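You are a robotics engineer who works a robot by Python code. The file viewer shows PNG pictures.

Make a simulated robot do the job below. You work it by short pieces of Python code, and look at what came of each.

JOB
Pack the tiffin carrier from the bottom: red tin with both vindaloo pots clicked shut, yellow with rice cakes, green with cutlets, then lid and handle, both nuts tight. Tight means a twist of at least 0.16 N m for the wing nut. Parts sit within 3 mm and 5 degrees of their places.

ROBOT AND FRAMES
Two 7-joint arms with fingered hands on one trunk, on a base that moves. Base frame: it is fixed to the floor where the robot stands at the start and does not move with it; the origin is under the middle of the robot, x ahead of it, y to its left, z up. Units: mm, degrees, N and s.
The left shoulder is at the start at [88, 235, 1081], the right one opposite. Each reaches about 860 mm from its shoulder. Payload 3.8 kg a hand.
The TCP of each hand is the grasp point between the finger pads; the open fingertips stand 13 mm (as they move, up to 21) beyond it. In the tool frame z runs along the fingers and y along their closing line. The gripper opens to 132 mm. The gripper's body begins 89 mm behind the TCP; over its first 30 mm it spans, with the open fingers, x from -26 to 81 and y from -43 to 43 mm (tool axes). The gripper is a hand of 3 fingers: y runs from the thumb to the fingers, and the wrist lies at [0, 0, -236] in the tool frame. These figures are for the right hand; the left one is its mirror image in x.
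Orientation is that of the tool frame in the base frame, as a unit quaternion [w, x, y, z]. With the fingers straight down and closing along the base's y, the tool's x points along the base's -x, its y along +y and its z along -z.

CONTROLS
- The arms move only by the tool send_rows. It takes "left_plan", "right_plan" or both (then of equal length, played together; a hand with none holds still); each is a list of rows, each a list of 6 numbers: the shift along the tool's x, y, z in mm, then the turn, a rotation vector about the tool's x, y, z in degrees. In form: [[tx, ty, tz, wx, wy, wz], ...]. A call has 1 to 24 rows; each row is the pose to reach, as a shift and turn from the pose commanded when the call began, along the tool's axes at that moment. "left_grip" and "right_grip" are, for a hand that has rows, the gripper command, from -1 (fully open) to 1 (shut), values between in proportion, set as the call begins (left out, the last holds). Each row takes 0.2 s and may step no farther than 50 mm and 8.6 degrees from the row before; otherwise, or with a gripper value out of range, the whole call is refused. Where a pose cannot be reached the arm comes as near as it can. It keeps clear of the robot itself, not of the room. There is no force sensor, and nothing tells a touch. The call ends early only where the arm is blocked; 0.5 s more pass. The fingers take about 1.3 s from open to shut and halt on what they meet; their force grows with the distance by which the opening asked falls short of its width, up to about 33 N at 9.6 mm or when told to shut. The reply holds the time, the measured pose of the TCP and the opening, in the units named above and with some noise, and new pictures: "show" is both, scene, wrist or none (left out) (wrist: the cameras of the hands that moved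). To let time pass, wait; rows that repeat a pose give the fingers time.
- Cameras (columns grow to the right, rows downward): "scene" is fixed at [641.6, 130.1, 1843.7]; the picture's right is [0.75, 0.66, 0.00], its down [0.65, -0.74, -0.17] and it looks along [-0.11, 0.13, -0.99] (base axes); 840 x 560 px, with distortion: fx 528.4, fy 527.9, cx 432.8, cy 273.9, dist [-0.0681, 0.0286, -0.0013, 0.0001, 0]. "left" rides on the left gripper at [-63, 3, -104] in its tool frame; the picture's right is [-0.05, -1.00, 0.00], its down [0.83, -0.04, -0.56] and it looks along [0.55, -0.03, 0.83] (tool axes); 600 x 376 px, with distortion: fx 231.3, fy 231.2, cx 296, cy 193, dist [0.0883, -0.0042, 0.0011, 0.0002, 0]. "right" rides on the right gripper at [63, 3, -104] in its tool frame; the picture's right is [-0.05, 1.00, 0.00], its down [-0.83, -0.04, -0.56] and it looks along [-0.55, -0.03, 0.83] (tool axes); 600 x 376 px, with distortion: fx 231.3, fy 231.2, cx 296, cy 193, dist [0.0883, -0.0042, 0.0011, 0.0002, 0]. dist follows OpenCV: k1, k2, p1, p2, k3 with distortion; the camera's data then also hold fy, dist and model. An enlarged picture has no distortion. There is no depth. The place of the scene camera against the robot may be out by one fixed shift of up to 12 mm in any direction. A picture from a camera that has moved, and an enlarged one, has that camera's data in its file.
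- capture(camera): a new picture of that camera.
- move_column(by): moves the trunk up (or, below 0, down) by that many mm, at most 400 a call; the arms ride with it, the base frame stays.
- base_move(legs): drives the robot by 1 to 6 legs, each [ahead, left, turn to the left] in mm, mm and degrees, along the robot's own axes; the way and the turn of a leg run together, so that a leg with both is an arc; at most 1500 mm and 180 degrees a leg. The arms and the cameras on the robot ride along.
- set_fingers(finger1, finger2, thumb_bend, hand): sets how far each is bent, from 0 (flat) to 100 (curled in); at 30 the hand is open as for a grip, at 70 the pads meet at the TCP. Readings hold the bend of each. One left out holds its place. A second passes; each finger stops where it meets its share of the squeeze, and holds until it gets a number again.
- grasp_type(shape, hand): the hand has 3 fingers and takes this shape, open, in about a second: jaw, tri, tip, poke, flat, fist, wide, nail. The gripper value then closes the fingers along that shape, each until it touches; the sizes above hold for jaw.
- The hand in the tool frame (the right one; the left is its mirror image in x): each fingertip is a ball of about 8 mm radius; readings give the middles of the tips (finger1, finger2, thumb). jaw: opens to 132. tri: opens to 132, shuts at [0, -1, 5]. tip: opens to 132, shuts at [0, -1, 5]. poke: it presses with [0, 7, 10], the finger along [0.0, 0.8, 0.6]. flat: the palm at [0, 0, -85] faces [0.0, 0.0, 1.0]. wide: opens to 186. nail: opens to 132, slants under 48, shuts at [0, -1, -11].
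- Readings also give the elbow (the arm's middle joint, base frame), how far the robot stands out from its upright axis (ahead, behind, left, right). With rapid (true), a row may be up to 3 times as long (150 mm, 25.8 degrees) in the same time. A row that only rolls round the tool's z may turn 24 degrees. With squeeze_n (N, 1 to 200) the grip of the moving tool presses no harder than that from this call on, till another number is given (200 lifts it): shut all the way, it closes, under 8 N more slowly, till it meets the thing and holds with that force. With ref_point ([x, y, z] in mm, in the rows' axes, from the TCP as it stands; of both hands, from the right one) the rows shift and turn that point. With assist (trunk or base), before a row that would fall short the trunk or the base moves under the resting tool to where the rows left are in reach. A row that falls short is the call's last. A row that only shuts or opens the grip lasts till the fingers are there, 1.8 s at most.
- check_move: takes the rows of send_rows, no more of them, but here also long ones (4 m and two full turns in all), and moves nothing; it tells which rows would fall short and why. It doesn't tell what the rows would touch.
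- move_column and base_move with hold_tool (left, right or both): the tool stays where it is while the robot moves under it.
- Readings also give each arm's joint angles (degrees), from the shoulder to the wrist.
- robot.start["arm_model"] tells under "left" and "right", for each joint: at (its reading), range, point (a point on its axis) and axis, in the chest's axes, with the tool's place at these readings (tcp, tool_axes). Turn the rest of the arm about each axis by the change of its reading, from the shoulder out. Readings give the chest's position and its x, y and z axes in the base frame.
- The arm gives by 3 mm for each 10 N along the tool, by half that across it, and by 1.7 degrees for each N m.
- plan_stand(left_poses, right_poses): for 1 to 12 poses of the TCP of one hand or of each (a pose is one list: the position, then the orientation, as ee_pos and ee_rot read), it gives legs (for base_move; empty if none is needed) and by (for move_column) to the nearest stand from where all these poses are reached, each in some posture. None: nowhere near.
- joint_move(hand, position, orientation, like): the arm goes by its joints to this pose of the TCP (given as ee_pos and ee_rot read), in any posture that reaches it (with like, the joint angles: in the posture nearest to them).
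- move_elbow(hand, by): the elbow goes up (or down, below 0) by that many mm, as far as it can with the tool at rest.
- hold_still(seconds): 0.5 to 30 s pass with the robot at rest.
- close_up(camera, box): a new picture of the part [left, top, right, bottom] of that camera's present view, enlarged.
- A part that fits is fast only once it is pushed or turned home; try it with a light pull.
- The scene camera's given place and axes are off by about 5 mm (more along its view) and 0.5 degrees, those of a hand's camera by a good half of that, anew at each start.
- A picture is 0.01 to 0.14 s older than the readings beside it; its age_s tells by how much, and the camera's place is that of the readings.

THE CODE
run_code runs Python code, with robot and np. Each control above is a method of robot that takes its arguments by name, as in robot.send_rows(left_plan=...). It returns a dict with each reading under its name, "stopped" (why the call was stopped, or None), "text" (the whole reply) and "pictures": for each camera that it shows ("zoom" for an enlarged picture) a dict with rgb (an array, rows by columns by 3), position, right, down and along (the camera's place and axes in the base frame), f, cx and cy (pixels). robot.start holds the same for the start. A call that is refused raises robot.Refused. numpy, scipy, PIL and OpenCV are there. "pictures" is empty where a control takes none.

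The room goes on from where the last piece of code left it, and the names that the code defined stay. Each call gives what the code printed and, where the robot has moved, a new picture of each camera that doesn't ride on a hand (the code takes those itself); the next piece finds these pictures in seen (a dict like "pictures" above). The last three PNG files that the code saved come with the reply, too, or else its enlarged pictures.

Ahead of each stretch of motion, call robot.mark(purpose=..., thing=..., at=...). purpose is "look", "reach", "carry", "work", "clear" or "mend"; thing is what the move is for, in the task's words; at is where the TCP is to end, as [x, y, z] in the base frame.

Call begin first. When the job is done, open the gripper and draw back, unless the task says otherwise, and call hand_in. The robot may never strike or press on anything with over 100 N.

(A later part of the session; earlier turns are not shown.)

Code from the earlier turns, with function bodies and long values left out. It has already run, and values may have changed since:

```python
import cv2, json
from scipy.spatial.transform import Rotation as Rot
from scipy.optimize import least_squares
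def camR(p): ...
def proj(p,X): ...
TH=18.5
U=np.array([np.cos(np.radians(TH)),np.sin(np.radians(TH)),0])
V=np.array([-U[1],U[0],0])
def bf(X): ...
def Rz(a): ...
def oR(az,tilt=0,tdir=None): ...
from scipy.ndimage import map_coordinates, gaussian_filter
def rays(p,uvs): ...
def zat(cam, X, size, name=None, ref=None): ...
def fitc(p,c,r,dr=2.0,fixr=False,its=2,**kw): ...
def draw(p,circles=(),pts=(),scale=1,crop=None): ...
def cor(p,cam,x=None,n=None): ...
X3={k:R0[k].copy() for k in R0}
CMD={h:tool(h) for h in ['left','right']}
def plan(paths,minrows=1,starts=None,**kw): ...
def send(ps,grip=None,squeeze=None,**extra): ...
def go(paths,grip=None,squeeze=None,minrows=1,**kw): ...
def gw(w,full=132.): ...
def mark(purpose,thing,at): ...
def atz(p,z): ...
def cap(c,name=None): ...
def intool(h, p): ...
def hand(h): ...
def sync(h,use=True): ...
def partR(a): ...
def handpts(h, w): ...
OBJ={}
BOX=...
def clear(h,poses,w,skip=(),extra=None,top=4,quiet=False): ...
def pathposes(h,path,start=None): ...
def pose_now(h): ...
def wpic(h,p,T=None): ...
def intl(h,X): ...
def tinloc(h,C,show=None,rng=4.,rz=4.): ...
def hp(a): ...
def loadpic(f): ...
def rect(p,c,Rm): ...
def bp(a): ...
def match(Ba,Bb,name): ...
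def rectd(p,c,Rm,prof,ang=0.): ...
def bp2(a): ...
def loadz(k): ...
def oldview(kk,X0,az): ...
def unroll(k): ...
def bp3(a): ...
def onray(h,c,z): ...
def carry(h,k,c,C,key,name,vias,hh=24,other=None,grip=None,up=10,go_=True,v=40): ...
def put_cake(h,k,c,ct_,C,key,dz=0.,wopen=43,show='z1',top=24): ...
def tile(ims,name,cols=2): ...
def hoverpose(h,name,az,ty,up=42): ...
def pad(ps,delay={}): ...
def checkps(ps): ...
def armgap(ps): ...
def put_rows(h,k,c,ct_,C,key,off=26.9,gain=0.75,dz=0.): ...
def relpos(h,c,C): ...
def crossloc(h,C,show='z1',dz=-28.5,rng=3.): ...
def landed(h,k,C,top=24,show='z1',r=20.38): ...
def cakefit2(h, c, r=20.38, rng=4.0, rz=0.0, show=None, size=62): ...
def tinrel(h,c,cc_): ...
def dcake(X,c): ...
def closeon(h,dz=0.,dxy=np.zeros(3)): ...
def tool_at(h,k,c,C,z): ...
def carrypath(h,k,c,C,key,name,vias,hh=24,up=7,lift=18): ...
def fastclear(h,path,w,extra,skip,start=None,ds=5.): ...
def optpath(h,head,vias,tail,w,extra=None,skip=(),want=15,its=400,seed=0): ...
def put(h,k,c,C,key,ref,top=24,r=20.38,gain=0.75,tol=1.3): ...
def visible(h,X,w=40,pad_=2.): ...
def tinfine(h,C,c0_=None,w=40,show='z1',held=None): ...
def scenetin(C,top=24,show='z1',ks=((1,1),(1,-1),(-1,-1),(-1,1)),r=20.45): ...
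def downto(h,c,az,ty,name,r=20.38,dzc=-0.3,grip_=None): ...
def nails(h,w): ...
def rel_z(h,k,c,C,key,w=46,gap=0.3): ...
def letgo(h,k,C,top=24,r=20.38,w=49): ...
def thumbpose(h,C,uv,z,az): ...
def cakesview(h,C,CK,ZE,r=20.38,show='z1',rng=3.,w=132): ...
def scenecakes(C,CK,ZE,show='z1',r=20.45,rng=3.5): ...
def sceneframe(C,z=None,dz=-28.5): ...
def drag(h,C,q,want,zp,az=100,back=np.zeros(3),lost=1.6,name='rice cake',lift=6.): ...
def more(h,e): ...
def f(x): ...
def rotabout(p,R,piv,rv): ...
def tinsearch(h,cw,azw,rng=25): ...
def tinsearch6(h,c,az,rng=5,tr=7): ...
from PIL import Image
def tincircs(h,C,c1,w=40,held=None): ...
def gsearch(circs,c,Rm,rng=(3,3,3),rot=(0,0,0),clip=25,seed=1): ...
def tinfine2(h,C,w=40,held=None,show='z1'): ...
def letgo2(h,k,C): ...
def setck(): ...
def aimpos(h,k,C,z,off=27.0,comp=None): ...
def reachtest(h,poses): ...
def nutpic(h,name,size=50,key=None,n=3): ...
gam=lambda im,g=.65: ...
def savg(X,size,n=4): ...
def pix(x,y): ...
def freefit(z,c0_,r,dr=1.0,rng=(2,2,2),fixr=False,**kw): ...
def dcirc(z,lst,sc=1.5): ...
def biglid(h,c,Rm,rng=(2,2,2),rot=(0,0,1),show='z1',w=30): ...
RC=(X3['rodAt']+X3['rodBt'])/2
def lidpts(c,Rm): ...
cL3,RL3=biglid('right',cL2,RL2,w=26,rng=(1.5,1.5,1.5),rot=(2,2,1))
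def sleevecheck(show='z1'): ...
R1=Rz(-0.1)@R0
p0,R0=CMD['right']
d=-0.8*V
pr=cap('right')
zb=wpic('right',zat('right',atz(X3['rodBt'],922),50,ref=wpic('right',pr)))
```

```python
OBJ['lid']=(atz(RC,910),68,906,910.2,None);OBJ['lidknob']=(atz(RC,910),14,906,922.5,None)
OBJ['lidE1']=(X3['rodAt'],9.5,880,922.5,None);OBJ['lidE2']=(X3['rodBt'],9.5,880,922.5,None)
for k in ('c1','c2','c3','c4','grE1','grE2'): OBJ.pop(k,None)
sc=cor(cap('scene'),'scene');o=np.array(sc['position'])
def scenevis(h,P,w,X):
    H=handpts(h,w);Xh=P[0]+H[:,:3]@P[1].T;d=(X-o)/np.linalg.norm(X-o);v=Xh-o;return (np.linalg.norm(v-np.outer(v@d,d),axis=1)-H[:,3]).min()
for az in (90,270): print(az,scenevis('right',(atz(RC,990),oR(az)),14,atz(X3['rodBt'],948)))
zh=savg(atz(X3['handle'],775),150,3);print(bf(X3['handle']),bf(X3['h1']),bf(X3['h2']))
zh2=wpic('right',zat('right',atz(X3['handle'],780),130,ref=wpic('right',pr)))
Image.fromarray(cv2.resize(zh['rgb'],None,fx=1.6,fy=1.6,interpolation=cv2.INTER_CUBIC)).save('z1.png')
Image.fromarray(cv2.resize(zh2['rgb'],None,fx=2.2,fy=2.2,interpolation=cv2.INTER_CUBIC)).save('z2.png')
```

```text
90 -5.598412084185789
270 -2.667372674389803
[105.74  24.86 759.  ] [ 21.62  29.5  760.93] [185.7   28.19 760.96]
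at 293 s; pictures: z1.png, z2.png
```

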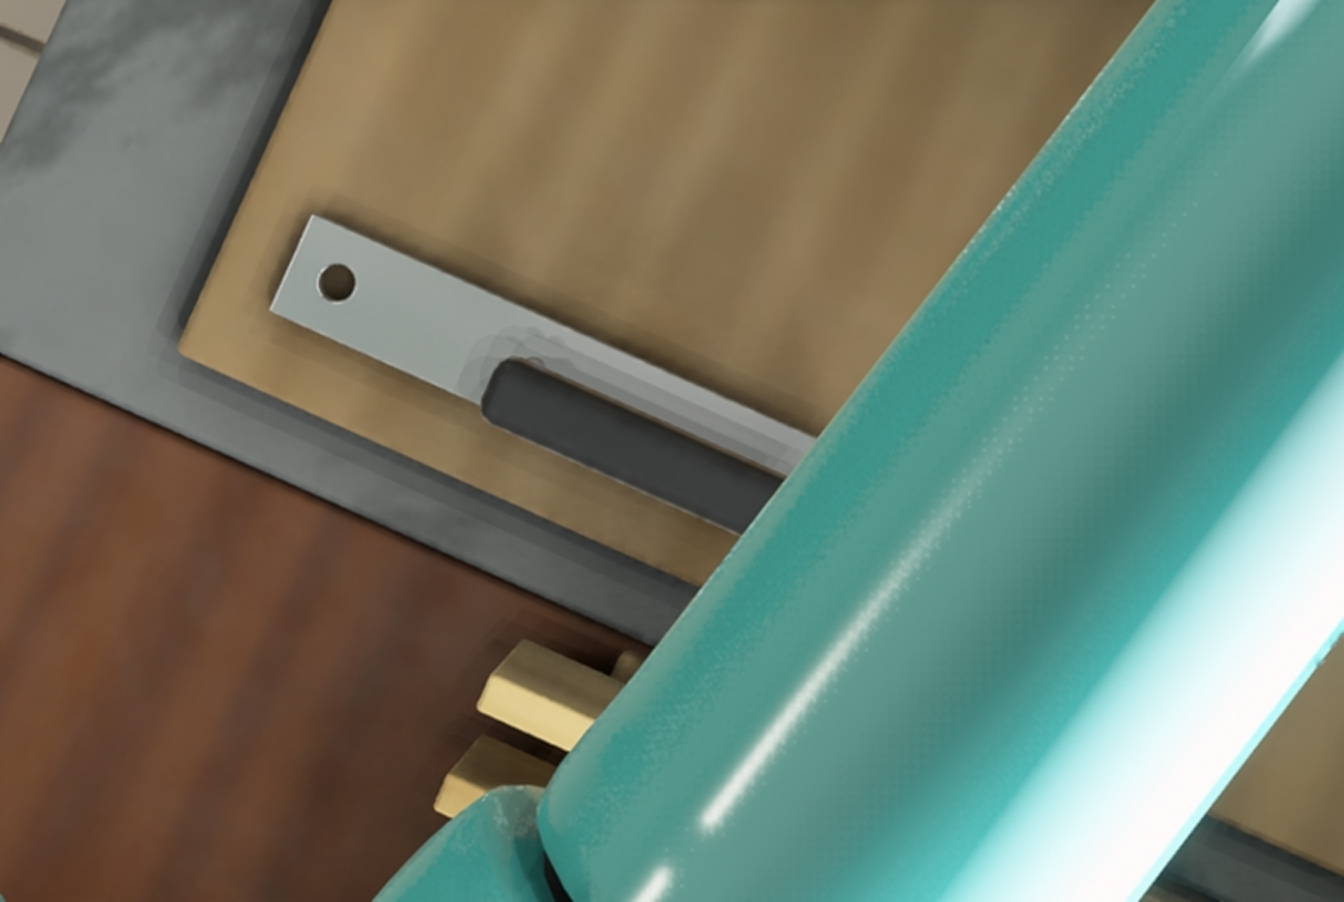

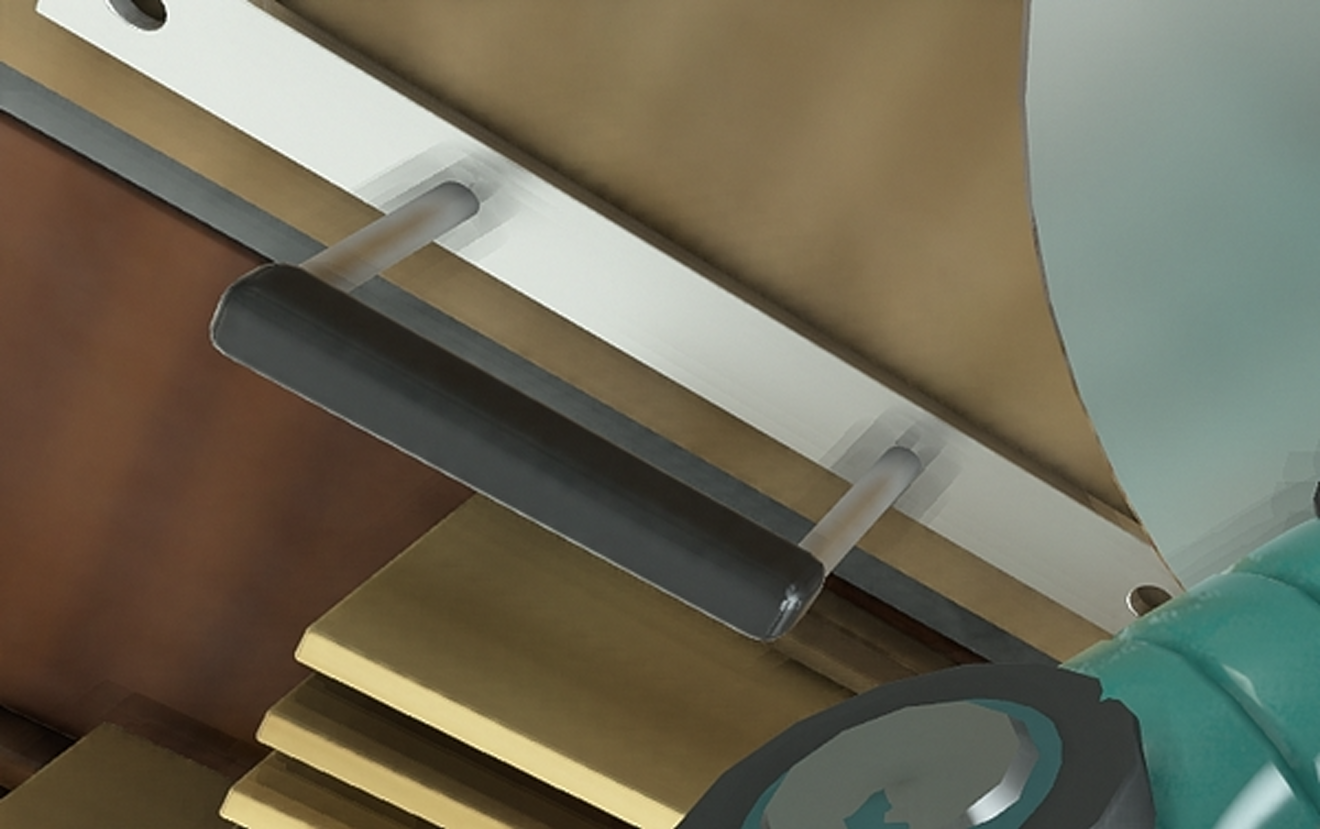

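```python
HC=(X3['h1']+X3['h2'])/2;d=X3['h2']-X3['h1'];haz=np.degrees(np.arctan2(d[1],d[0]))-TH;RH=Rz(TH+haz);print(bf(HC),haz)
def tri2(p1,uv1,p2,uv2):
    A=np.zeros((3,3));b=np.zeros(3);L=[]
    for p,uv in ((p1,uv1),(p2,uv2)):
        d=(rays(p,np.array([uv],float))@camR(p).T)[0];d/=np.linalg.norm(d);M_=np.eye(3)-np.outer(d,d);A+=M_;b+=M_@np.array(p['position']);L.append((M_,np.array(p['position'])))
    X=np.linalg.solve(A,b);return X,[round(float(np.linalg.norm(m@(X-o_))),2) for m,o_ in L]
s1=lambda x,y:((x+.5)/1.6-.5,(y+.5)/1.6-.5);s2=lambda x,y:((x+.5)/2.2-.5,(y+.5)/2.2-.5)
X,e=tri2(zh,s1(490,424),zh2,s2(218,348));print('bar corner',RH.T@(X-HC),e)
X,e=tri2(zh,s1(478,705),zh2,s2(303,634));print('rack slat corner',bf(X),e)
def dbox3(z,c,Rm,lo,hi,sc,im=None,col=(255,0,255)):
    im=cv2.resize(z['rgb'],None,fx=sc,fy=sc,interpolation=cv2.INTER_CUBIC) if im is None else im
    C=np.array([[x,y,zz] for x in (lo[0],hi[0]) for y in (lo[1],hi[1]) for zz in (lo[2],hi[2])],float)
    for i in range(8):
        for j in range(i):
            if (C[i]!=C[j]).sum()==1:
                for q in (proj(z,c+np.linspace(C[i],C[j],max(3,int(np.linalg.norm(C[i]-C[j])/2.5)))@Rm.T)+.5)*sc-.5:
                    if abs(q).max()<1e4: cv2.circle(im,(int(q[0]*16),int(q[1]*16)),16,col,-1,cv2.LINE_AA,4)
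    return im
ims=[]
for z,s in ((zh,1.6),(zh2,2.2)):
    im=dbox3(z,HC,RH,(-92,-12,-3),(92,12,0),s);ims.append(dbox3(z,HC,RH,(-38,-8,30),(38,8,42),s,im,(0,255,0)))
tile(ims,'z1',1)
```

```text
[103.66  28.85 760.94] -0.45751444889704374
bar corner [-37.17  -6.42  44.04] [1.24, 1.24]
rack slat corner [ 86.35 -29.91 798.15] [1.02, 1.02]
at 293 s; pictures: z1.png
```

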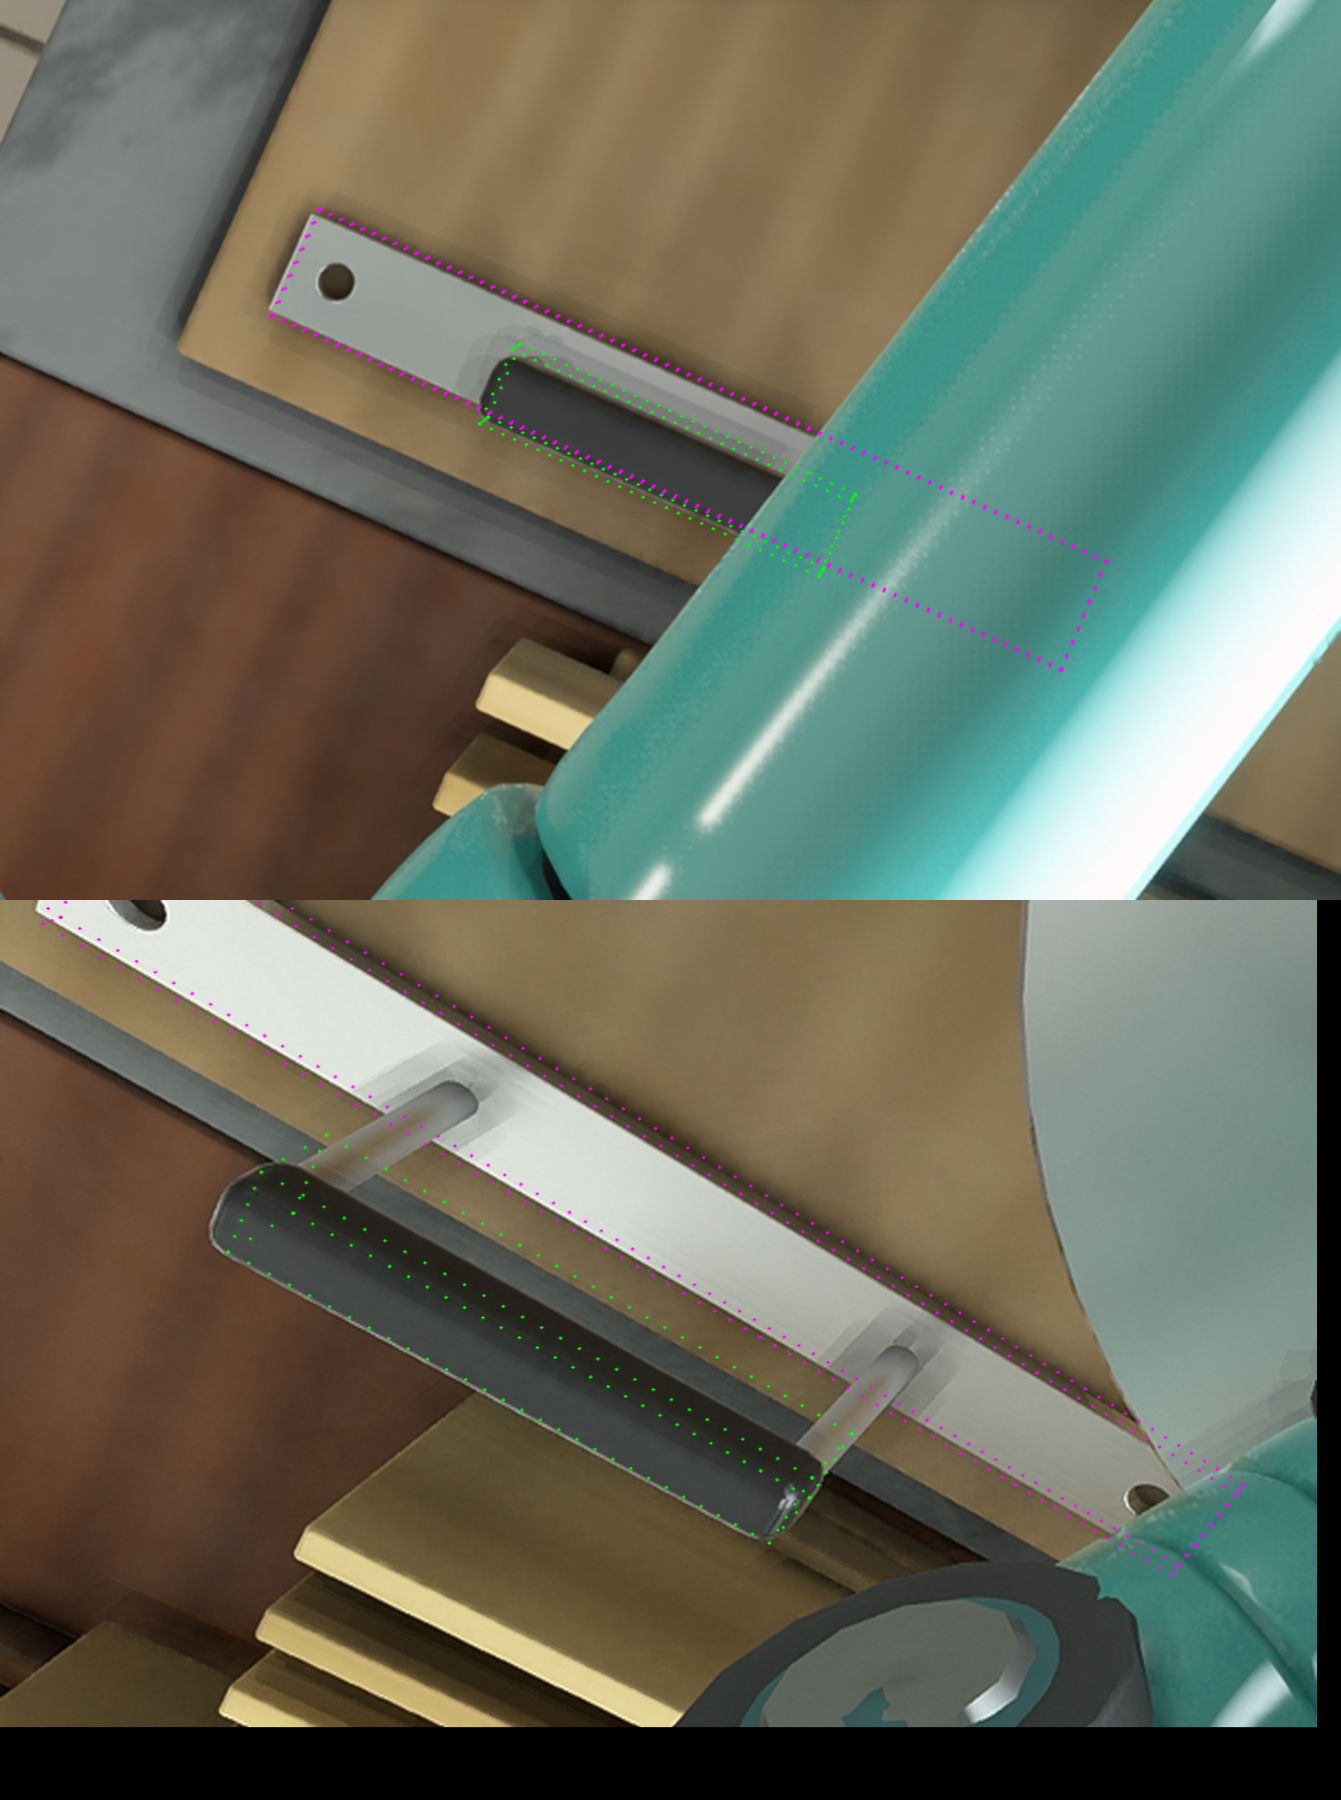

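```python
BOX['rack']=((80,-260,700),(300,-29,800));BOX['rack2']=((40,-260,700),(300,-45,900))
BOX['handle']=((64,21,752),(143,37,807))
def scenevis(h,P,w,X):
    H=handpts(h,w);H[H[:,2]<-230,3]=36;Xh=P[0]+H[:,:3]@P[1].T;d=(X-o)/np.linalg.norm(X-o);v=Xh-o;D=np.linalg.norm(v-np.outer(v@d,d),axis=1)-H[:,3];return D.min().round(1),H[D.argmin()]
o=np.array(sc['position'])
for az in (90,270): print(az,scenevis('right',(atz(RC,990),oR(az)),14,atz(X3['rodBt'],948)))
Rp=oR(180+haz);pp=atz(HC,805.5)
clear('right',[(pp+[0,0,d],Rp) for d in range(0,100,8)],30,skip=('handle',))
for az in (90,270):
    print(az,reachtest('right',[(atz(RC,965),CMD['right'][1]),(atz(HC,900),oR(170)),(pp,Rp),(atz(HC,950),oR((180*2+az)/3)),(atz(RC,1000),oR(az)),(atz(RC,970),oR(az))]))
```

```text
90 (np.float64(-5.6), array([  69.,    3., -110.,   19.]))
270 (np.float64(3.3), array([ -44.,    0., -137.,   14.]))
  clear right [('rack2', 9.2), ('rack', 11.9), ('board', 35.1), ('lidE1', 92.0)]
90 every row is in reach
270 every row is in reach
at 293 s; pictures: scene
```

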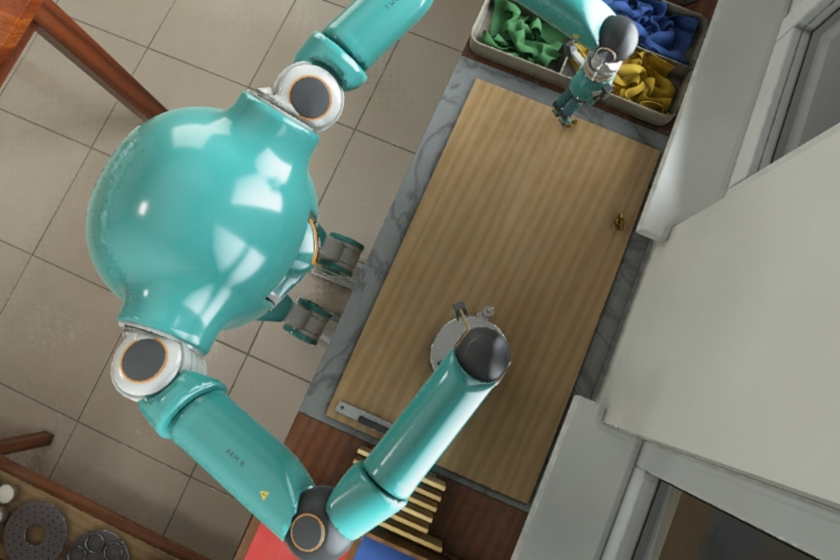

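```python
p0,R0=CMD['right'];Rp=oR(180+haz);pp=atz(HC+RH@[-16,0,0],805.5);hov=pp+[0,0,36]
path=optpath('right',[(p0+[0,0,22],R0,10)],[[160,140,965,.5,40]],[(hov+[0,0,45]+4*V,Rp,25),(hov,Rp)],36,np.array(nails('right',36)),skip=('lid','lidknob'),its=200)
clear('right',pathposes('right',path)[8:],36,extra=nails('right',36))
ps=plan({'right':path});ps={'right':[(p0+[0,0,-.6],R0),(p0+[0,0,-.3],R0)]+ps['right']};assert checkps(ps)
mark('clear','lid',hov);send(ps,grip={'right':gw(36)});sync('right');hand('right')
z=savg(atz(RC,915),230,3);f=fitc(z,atz(RC,909.7),68,2,its=3,n=200,fixr=True);print('lid',bf(f['c'])-bf(RC),f['n'])
for k in ('rodAt','rodBt'):
    g=fitc(savg(X3[k],40,3),atz(X3[k],922.3),9.5,1.6,its=3,n=90);print(k,'sleeve',bf(g['c'])-bf(X3[k]),g['r'],g['n'])
Image.fromarray(draw(z,[(f['c'],68)],scale=1.3)).save('z2.png');tile([cv2.resize(cap('right')['rgb'],None,fx=2,fy=2)],'z1',1)
```

```text
vias [[184.7, 140.0, 965.1, 1.0, 40.0]] clear along [24, 36, 34, 28, 20, 17, 23, 21, 19, 23, 29, 36, 42, 51, 61, 52, 40, 29, 18, 10, 9]
  clear right [('lid', 2.1), ('lidknob', 4.8), ('rack2', 8.4), ('rodAt', 17.3)]
19 rows; every row is in reach
right at [ 88.8  27.6 842.6] err [ 1.49 -0.95  1.1 ] [ 0.15 -0.21 -0.1 ] w 35.3 q [97.2, 82.7, -67.7, 134.9, 92.2, -84.0, -15.9]
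right cam [ 0.03 -2.94  0.83] read [ 1.49 -0.95  1.1 ] rot [ 0.11 -0.16 -0.08]
right clock 297.8 w 35.3 bend [59.0, 59.0, 59.0] [[12.4, 26.2, 5.2], [-12.1, 25.8, 5.2], [0.4, -27.2, 3.8]]
lid [  0.48  -0.52 -31.1 ] 114
rodAt sleeve [  0.54  -0.58 -18.5 ] 9.580039783706342 88
rodBt sleeve [ -0.01  -0.47 -18.5 ] 9.605269068937494 78
at 298 s; pictures: scene, z2.png, z1.png
```

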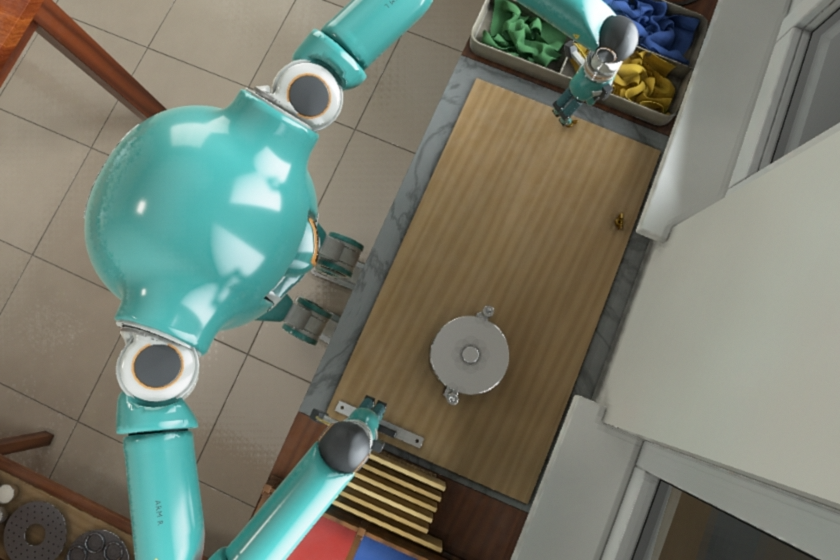

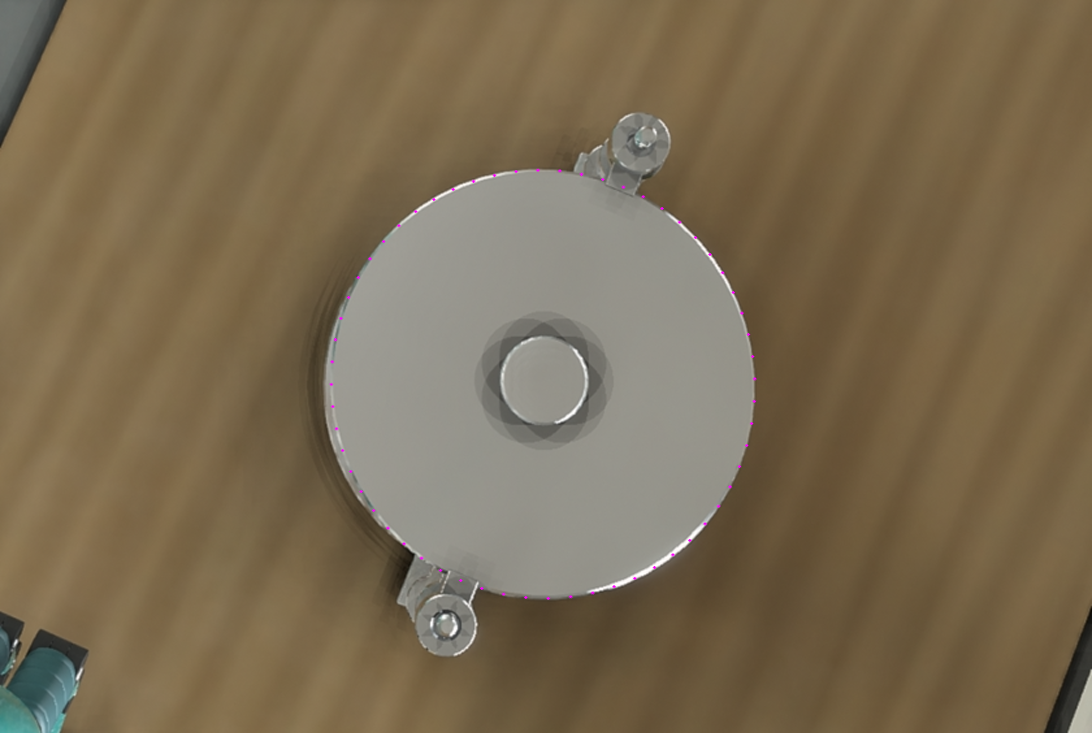

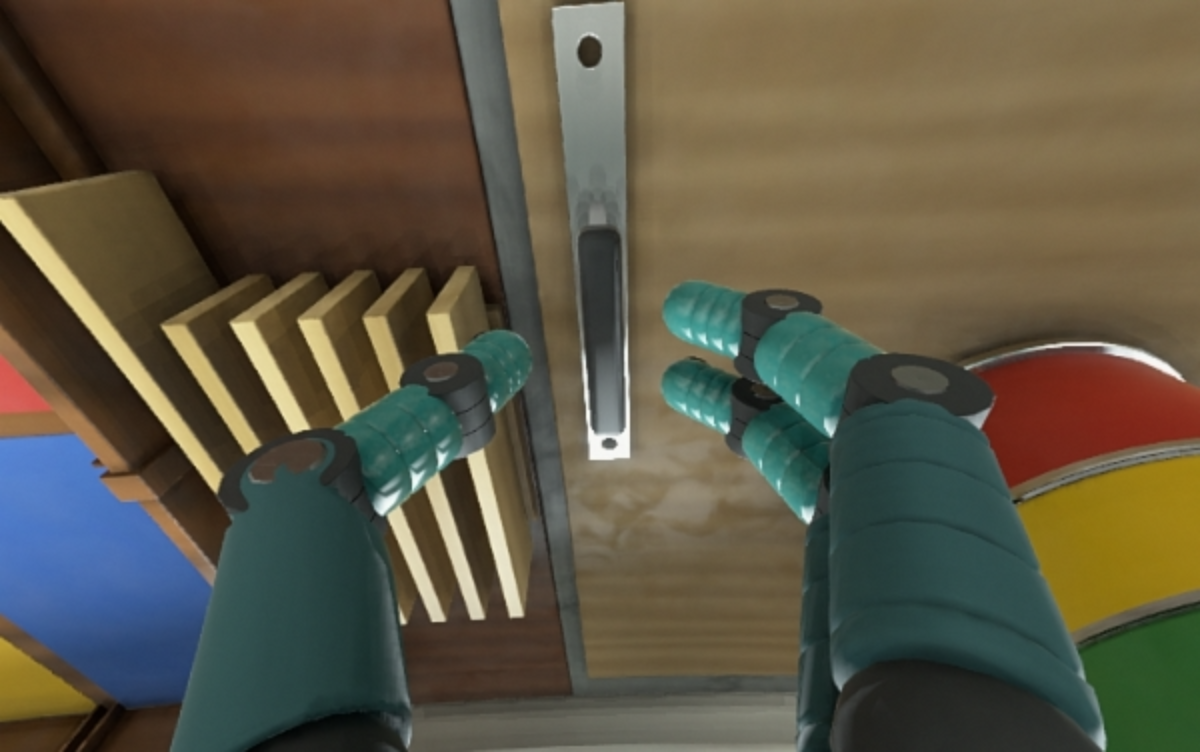

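```python
def seg(a,b,n,nrm): 
    return np.linspace(np.array(a,float),np.array(b,float),n),np.tile(np.array(nrm,float),(n,1))
def arc(c,r,a0=0,a1=360,n=40):
    A=np.radians(np.linspace(a0,a1,n,endpoint=False));N=np.c_[np.cos(A),np.sin(A),0*A];return np.array(c,float)+r*N,N
def efit(items,c,Rm,drs=(1.5,.8,.5),free=(1,1,1,1,1,1),prior=(3,3,3,2,2,2),sig=1.0,verbose=True):
    # items: (picture, points, outward normals, polarity[, weight]); polarity -1: darker outside
    c0_=np.array(c,float);R0_=Rm.copy();x=np.zeros(6);fr=np.array(free,float);IM={}
    ps=lambda x:(c0_+x[:3]*fr[:3],R0_@Rot.from_rotvec(np.radians(x[3:]*fr[3:])).as_matrix())
    for dr in drs:
        c,Rm=ps(x);data=[]
        for it in items:
            p,P,N,pol=it[:4];w=it[4] if len(it)>4 else 1
            if id(p) not in IM: IM[id(p)]=gaussian_filter(p['rgb'].astype(float),(sig,sig,0))
            im=IM[id(p)];t=np.linspace(-dr,dr,41);X=c+(P[:,None]+t[None,:,None]*N[:,None])@Rm.T;uv=proj(p,X.reshape(-1,3));H_,W_=im.shape[:2]
            v=np.stack([map_coordinates(im[...,k],[uv[:,1],uv[:,0]],order=1,mode='nearest') for k in range(3)],-1).reshape(len(P),41,3);uv=uv.reshape(len(P),41,2)
            g=np.gradient(v,axis=1);g=np.linalg.norm(g,axis=2) if pol==0 else pol*g.sum(2)/1.7;j=g[:,1:-1].argmax(1)+1;i=np.arange(len(P));step=np.linalg.norm(uv[:,1]-uv[:,0],axis=1)
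            ok=(j>1)&(j<39)&(g[i,j]/step>0.7)&(uv[:,:,0].min(1)>1)&(uv[:,:,1].min(1)>1)&(uv[:,:,0].max(1)<W_-2)&(uv[:,:,1].max(1)<H_-2)
            den=g[i,j-1]-2*g[i,j]+g[i,j+1];f=np.clip(np.where(abs(den)>1e-9,.5*(g[i,j-1]-g[i,j+1])/np.where(den==0,1,den),0),-.5,.5);E=uv[i,j]+f[:,None]*(uv[i,j+1]-uv[i,j])
            Tn=np.cross([0,0,1.],N);Tn[np.linalg.norm(Tn,axis=1)<1e-6]=[1,0,0];tt=proj(p,c+(P+.1*Tn)@Rm.T)-proj(p,c+P@Rm.T);nn=np.c_[tt[:,1],-tt[:,0]];nn/=np.linalg.norm(nn,axis=1)[:,None]
            nn*=np.sign((nn*(uv[:,-1]-uv[:,0])).sum(1))[:,None];scl=np.linalg.norm(X[:,20]-np.array(p['position']),axis=1)/p['f']
            data.append((p,P[ok],E[ok],nn[ok]*scl[ok][:,None],w))
        def res(x):
            c,Rm=ps(x);return [w*((E-proj(p,c+P@Rm.T))*nn).sum(1) if len(P) else np.zeros(0) for p,P,E,nn,w in data]
        f=lambda x:np.r_[np.concatenate(res(x)),0.15*x/np.array(prior)]
        x=least_squares(f,x,loss='soft_l1',f_scale=.2).x;x=least_squares(f,x,loss='cauchy',f_scale=.12).x
    if verbose: print('  efit',[(len(e),int((abs(e)<.3).sum()),round(float(np.median(e)),2) if len(e) else None) for e in res(x)])
    return ps(x)
def edraw(p,items,c,Rm,sc=1.,g=1.):
    im=cv2.resize(gam(p['rgb'],g),None,fx=sc,fy=sc,interpolation=cv2.INTER_CUBIC)
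    for it in items:
        for q in (proj(p,c+it[1][::2]@Rm.T)+.5)*sc-.5:
            if abs(q).max()<1e4: cv2.circle(im,(int(q[0]*16),int(q[1]*16)),16,(255,0,255),-1,cv2.LINE_AA,4)
    return im
HW,HLn,HR=10.9,91.9,4.3
def handlefit(c,Rm,far=True,drs=(2,1,.5),show='z1',free=(1,1,1,1,1,1)):
    # part x points to the near (camera) end
    pt=intool('right',cap('right'));Z=lambda X,s:intool('right',zat('right',c+Rm@np.array(X,float),s,ref=pt))
    zn=Z((78,0,0),36);zm=Z((52,0,0),36);zf=Z((-78,0,0),36);zc=Z((-10,0,0),70)
    it=[(zn,*arc((82,0,0),HR),1),(zn,*seg((HLn,-9,0),(HLn,9,0),20,(1,0,0)),-1)]
    for s in (1,-1):
        it+=[(zn,*seg((66,s*HW,0),(90,s*HW,0),20,(0,s,0)),-1),(zm,*seg((40,s*HW,0),(66,s*HW,0),20,(0,s,0)),-1),(zf,*seg((-90,s*HW,0),(-65,s*HW,0),20,(0,s,0)),-1)]
    it+=[(zf,*seg((-HLn,-9,0),(-HLn,9,0),20,(-1,0,0)),-1)]
    if far: it+=[(zf,*arc((-82,0,0),HR),1)]
    c,Rm=efit(it,c,Rm,drs,free=free)
    if show: tile([edraw(z,it,c,Rm) for z in (zn,zm,zf)]+[dbox3(zc,c,Rm,(-38.5,-7,34),(38.5,7,45),1),pt['rgb']],show,3)
    T=pose_now('right');Rw=T[1]@Rm;print('  handle in tool',c,'up',Rm[:,2].round(4).tolist(),'x az',np.degrees(np.arctan2(Rm[1,0],Rm[0,0])).round(2),'| board',bf(T[0]+T[1]@c),'az',round(np.degrees(np.arctan2(Rw[1,0],Rw[0,0]))-TH,2),'up',(Rz(-TH)@Rw[:,2]).round(4).tolist())
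    return c,Rm
T=pose_now('right');cH,RHt=handlefit(intl('right',HC),T[1].T@Rz(TH+haz+180),free=(1,1,1,0,1,1))
```

```text
efit [(19, 12, -0.11), (9, 4, 0.3), (20, 20, -0.01), (20, 20, 0.02), (20, 20, -0.21), (20, 20, -0.02), (20, 20, 0.01), (20, 20, -0.12), (2, 0, 0.35), (40, 40, -0.02)]
  handle in tool [-15.44   1.73  80.65] up [-0.0112, 0.0009, -0.9999] x az -0.04 | board [103.45  29.77 761.39] az -180.5 up [0.008, -0.0001, 1.0]
at 298 s; pictures: z1.png
```

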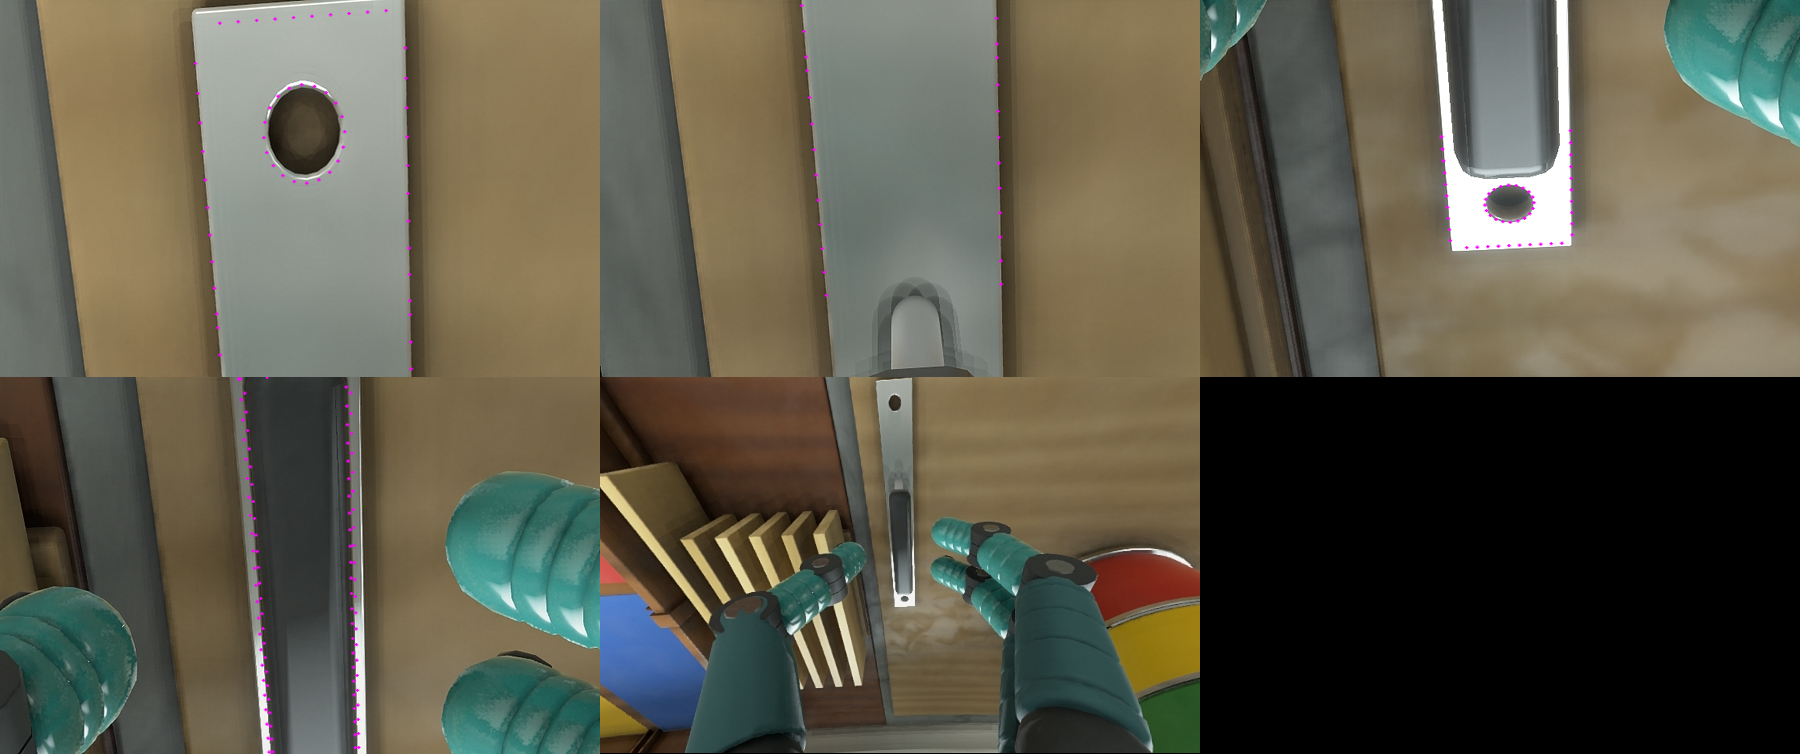

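```python
HLn,HR=92.9,4.05
cH,RHt=handlefit(cH,RHt,free=(1,1,1,0,1,1),show=None)
pt=intool('right',cap('right'))
ims=[]
for X in ((38,0,40),(-38,0,42)):
    z=intool('right',zat('right',cH+RHt@np.array(X,float),30,ref=pt));im=dbox3(z,cH,RHt,(-38.5,-7,35),(38.5,7,45),1.5);ims.append(im)
tile(ims,'z1',2)
```

```text
efit [(40, 29, -0.27), (9, 9, 0.0), (20, 20, 0.01), (20, 20, 0.01), (20, 20, -0.17), (20, 20, -0.02), (20, 20, 0.02), (20, 20, -0.13), (20, 20, 0.0), (33, 29, 0.01)]
  handle in tool [-15.12   1.74  80.69] up [-0.0107, 0.0009, -0.9999] x az -0.05 | board [103.12  29.79 761.36] az -180.48 up [0.0075, -0.0001, 1.0]
at 298 s; pictures: z1.png
```

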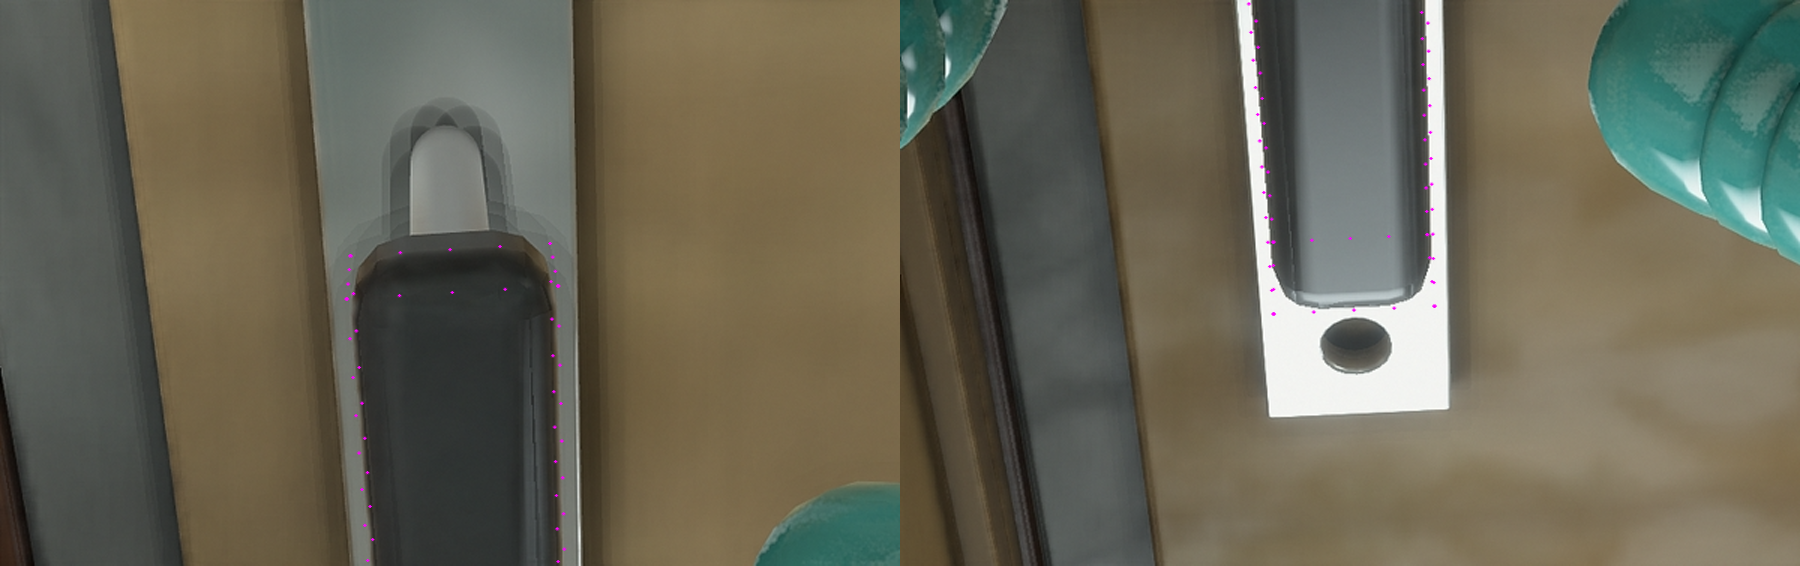

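```python
HR=3.85
T=pose_now('right');p0,R0=CMD['right'];cg=np.array([-16,-0.3,44.0]);pg=p0+T[1]@(cH-cg);print(bf(pg))
path=[(atz(pg,p0[2]-12),R0,6),(pg,R0)];o_=clear('right',pathposes('right',path),36,skip=('handle',));assert o_[0][1]>3
mark('reach','handle',pg);go({'right':path},grip={'right':gw(28)},v=14,v1=3,ad=4);sync('right');hand('right')
cH1,RH1=handlefit(cg,partR(0),far=False,free=(1,1,1,0,0,1))
```

```text
[ 86.97  30.86 805.06]
  clear right [('rack2', 8.2), ('rack', 12.3), ('board', 34.6), ('gr', 100.5)]
right at [ 87.8  31.8 805.1] err [0.44 1.18 0.04] [ 0.12 -0.17 -0.08] w 27.1 q [92.9, 79.9, -70.1, 134.5, 85.6, -81.5, -14.4]
right cam [-1.29  0.25 -1.34] read [0.44 1.18 0.04] rot [ 0.1  -0.1  -0.02]
right clock 299.0 w 27.1 bend [61.0, 61.0, 62.0] [[11.3, 21.9, 6.1], [-12.4, 21.9, 4.7], [-0.3, -21.9, 3.6]]
  efit [(40, 37, 0.06), (0, 0, None), (20, 20, 0.06), (20, 16, 0.26), (18, 18, -0.09), (20, 18, 0.17), (20, 20, -0.05), (5, 0, -0.44), (20, 20, -0.02)]
  handle in tool [-15.82  -2.23  43.82] up [0.0, 0.0, -1.0] x az -0.47 | board [102.89  28.9  761.03] az -180.03 up [-0.0031, -0.0014, 1.0]
at 299 s; pictures: scene, z1.png
```

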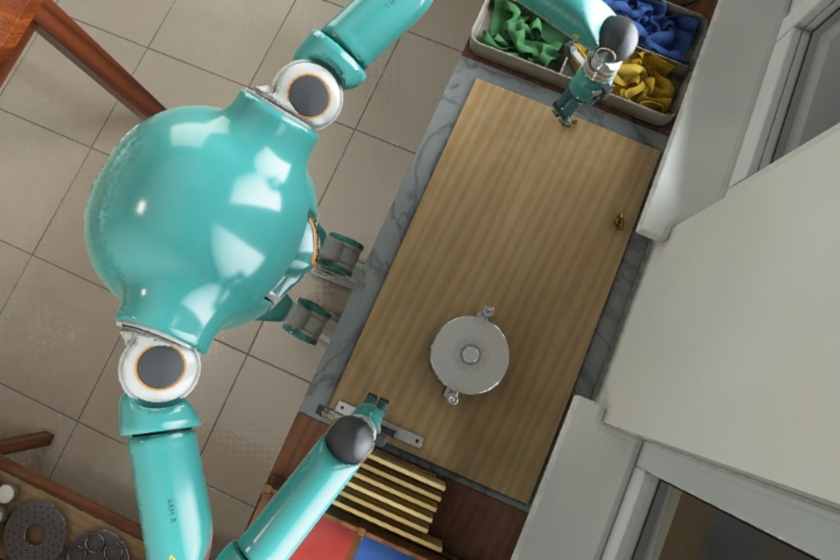

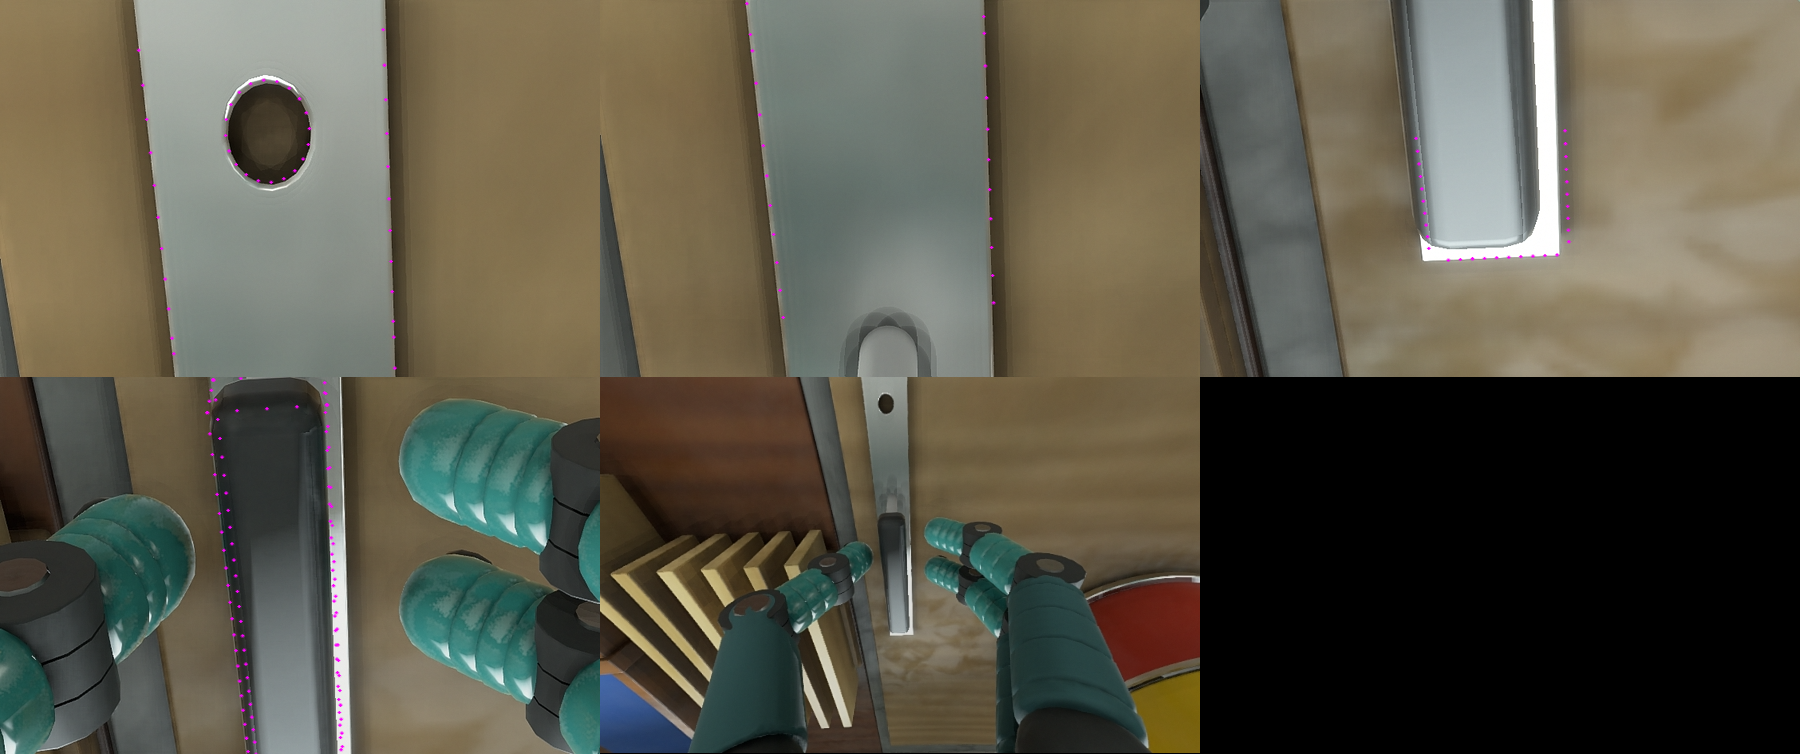

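```python
def handlefit(c,Rm,drs=(2,1,.5),show='z1',free=(1,1,1,1,1,1),bar=True):
    pt=intool('right',cap('right'));Z=lambda X,s:intool('right',zat('right',c+Rm@np.array(X,float),s,ref=pt))
    zn=Z((78,0,0),36);zm=Z((52,0,0),36);zf=Z((-85,0,0),30);zc=Z((0,0,42),50)
    it=[(zn,*arc((82,0,0),HR),1)]
    for s in (1,-1):
        it+=[(zn,*seg((66,s*HW,0),(88,s*HW,0),20,(0,s,0)),-1),(zm,*seg((40,s*HW,0),(66,s*HW,0),20,(0,s,0)),-1),(zf,*seg((-92.3,s*HW,0),(-88,s*HW,0),14,(0,s,0)),-1)]
    it+=[(zf,*seg((-HLn,-9,0),(-HLn,9,0),20,(-1,0,0)),-1)]
    c,Rm=efit(it,c,Rm,drs,free=free)
    if show: tile([edraw(z,it,c,Rm) for z in (zn,zm,zf)]+[dbox3(zc,c,Rm,(-40,-7,38),(40,7,42),1),pt['rgb']],show,3)
    T=pose_now('right');Rw=T[1]@Rm;print('  handle in tool',c,'up',Rm[:,2].round(4).tolist(),'x az',np.degrees(np.arctan2(Rm[1,0],Rm[0,0])).round(2),'| board',bf(T[0]+T[1]@c),'az',round(np.degrees(np.arctan2(Rw[1,0],Rw[0,0]))-TH,2),'up',(Rz(-TH)@Rw[:,2]).round(4).tolist())
    return c,Rm
cH1,RH1=handlefit(cH1+[0,-.6,0],partR(0),free=(1,1,1,0,0,1),show=None)
p0,R0=CMD['right'];p1=p0+R0@[0,(cH1[1]+.3)*.85,0]
send({'right':[(p1,R0)]*3},grip={'right':1},squeeze=16);sync('right',False);hand('right')
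cH2,RH2=handlefit(np.array([cH1[0],-.4,cH1[2]]),partR(0),free=(1,1,1,0,0,1),drs=(2.5,1.2,.6))
```

```text
efit [(40, 39, 0.06), (20, 20, 0.12), (20, 20, 0.1), (14, 14, -0.05), (20, 20, 0.13), (20, 20, 0.09), (14, 1, -0.36), (20, 20, -0.03)]
  handle in tool [-15.81  -2.75  43.8 ] up [0.0, 0.0, -1.0] x az -0.05 | board [102.87  28.38 761.05] az -180.45 up [-0.0031, -0.0014, 1.0]
right at [ 87.3  28.7 805.2] err [ 0.36 -0.06  0.17] [ 0.1  -0.14 -0.07] w 7.1 q [92.7, 80.5, -70.1, 134.5, 85.6, -81.3, -15.0]
right cam [-1.39 -1.09  0.64] read [ 0.36 -0.06  0.17] rot [ 0.1  -0.09 -0.05]
right clock 300.1 w 7.1 bend [67.0, 67.0, 68.0] [[12.0, 12.3, 6.5], [-12.4, 13.3, 5.5], [-0.2, -14.0, 5.0]]
  efit [(40, 38, 0.08), (20, 20, 0.13), (20, 20, 0.1), (14, 0, -0.35), (20, 20, 0.11), (20, 20, 0.13), (14, 14, -0.09), (20, 20, -0.04)]
  handle in tool [-15.37  -0.06  44.07] up [0.0, 0.0, -1.0] x az 0.03 | board [102.01  28.44 761.34] az -180.57 up [-0.0035, -0.0016, 1.0]
at 300 s; pictures: scene, z1.png
```

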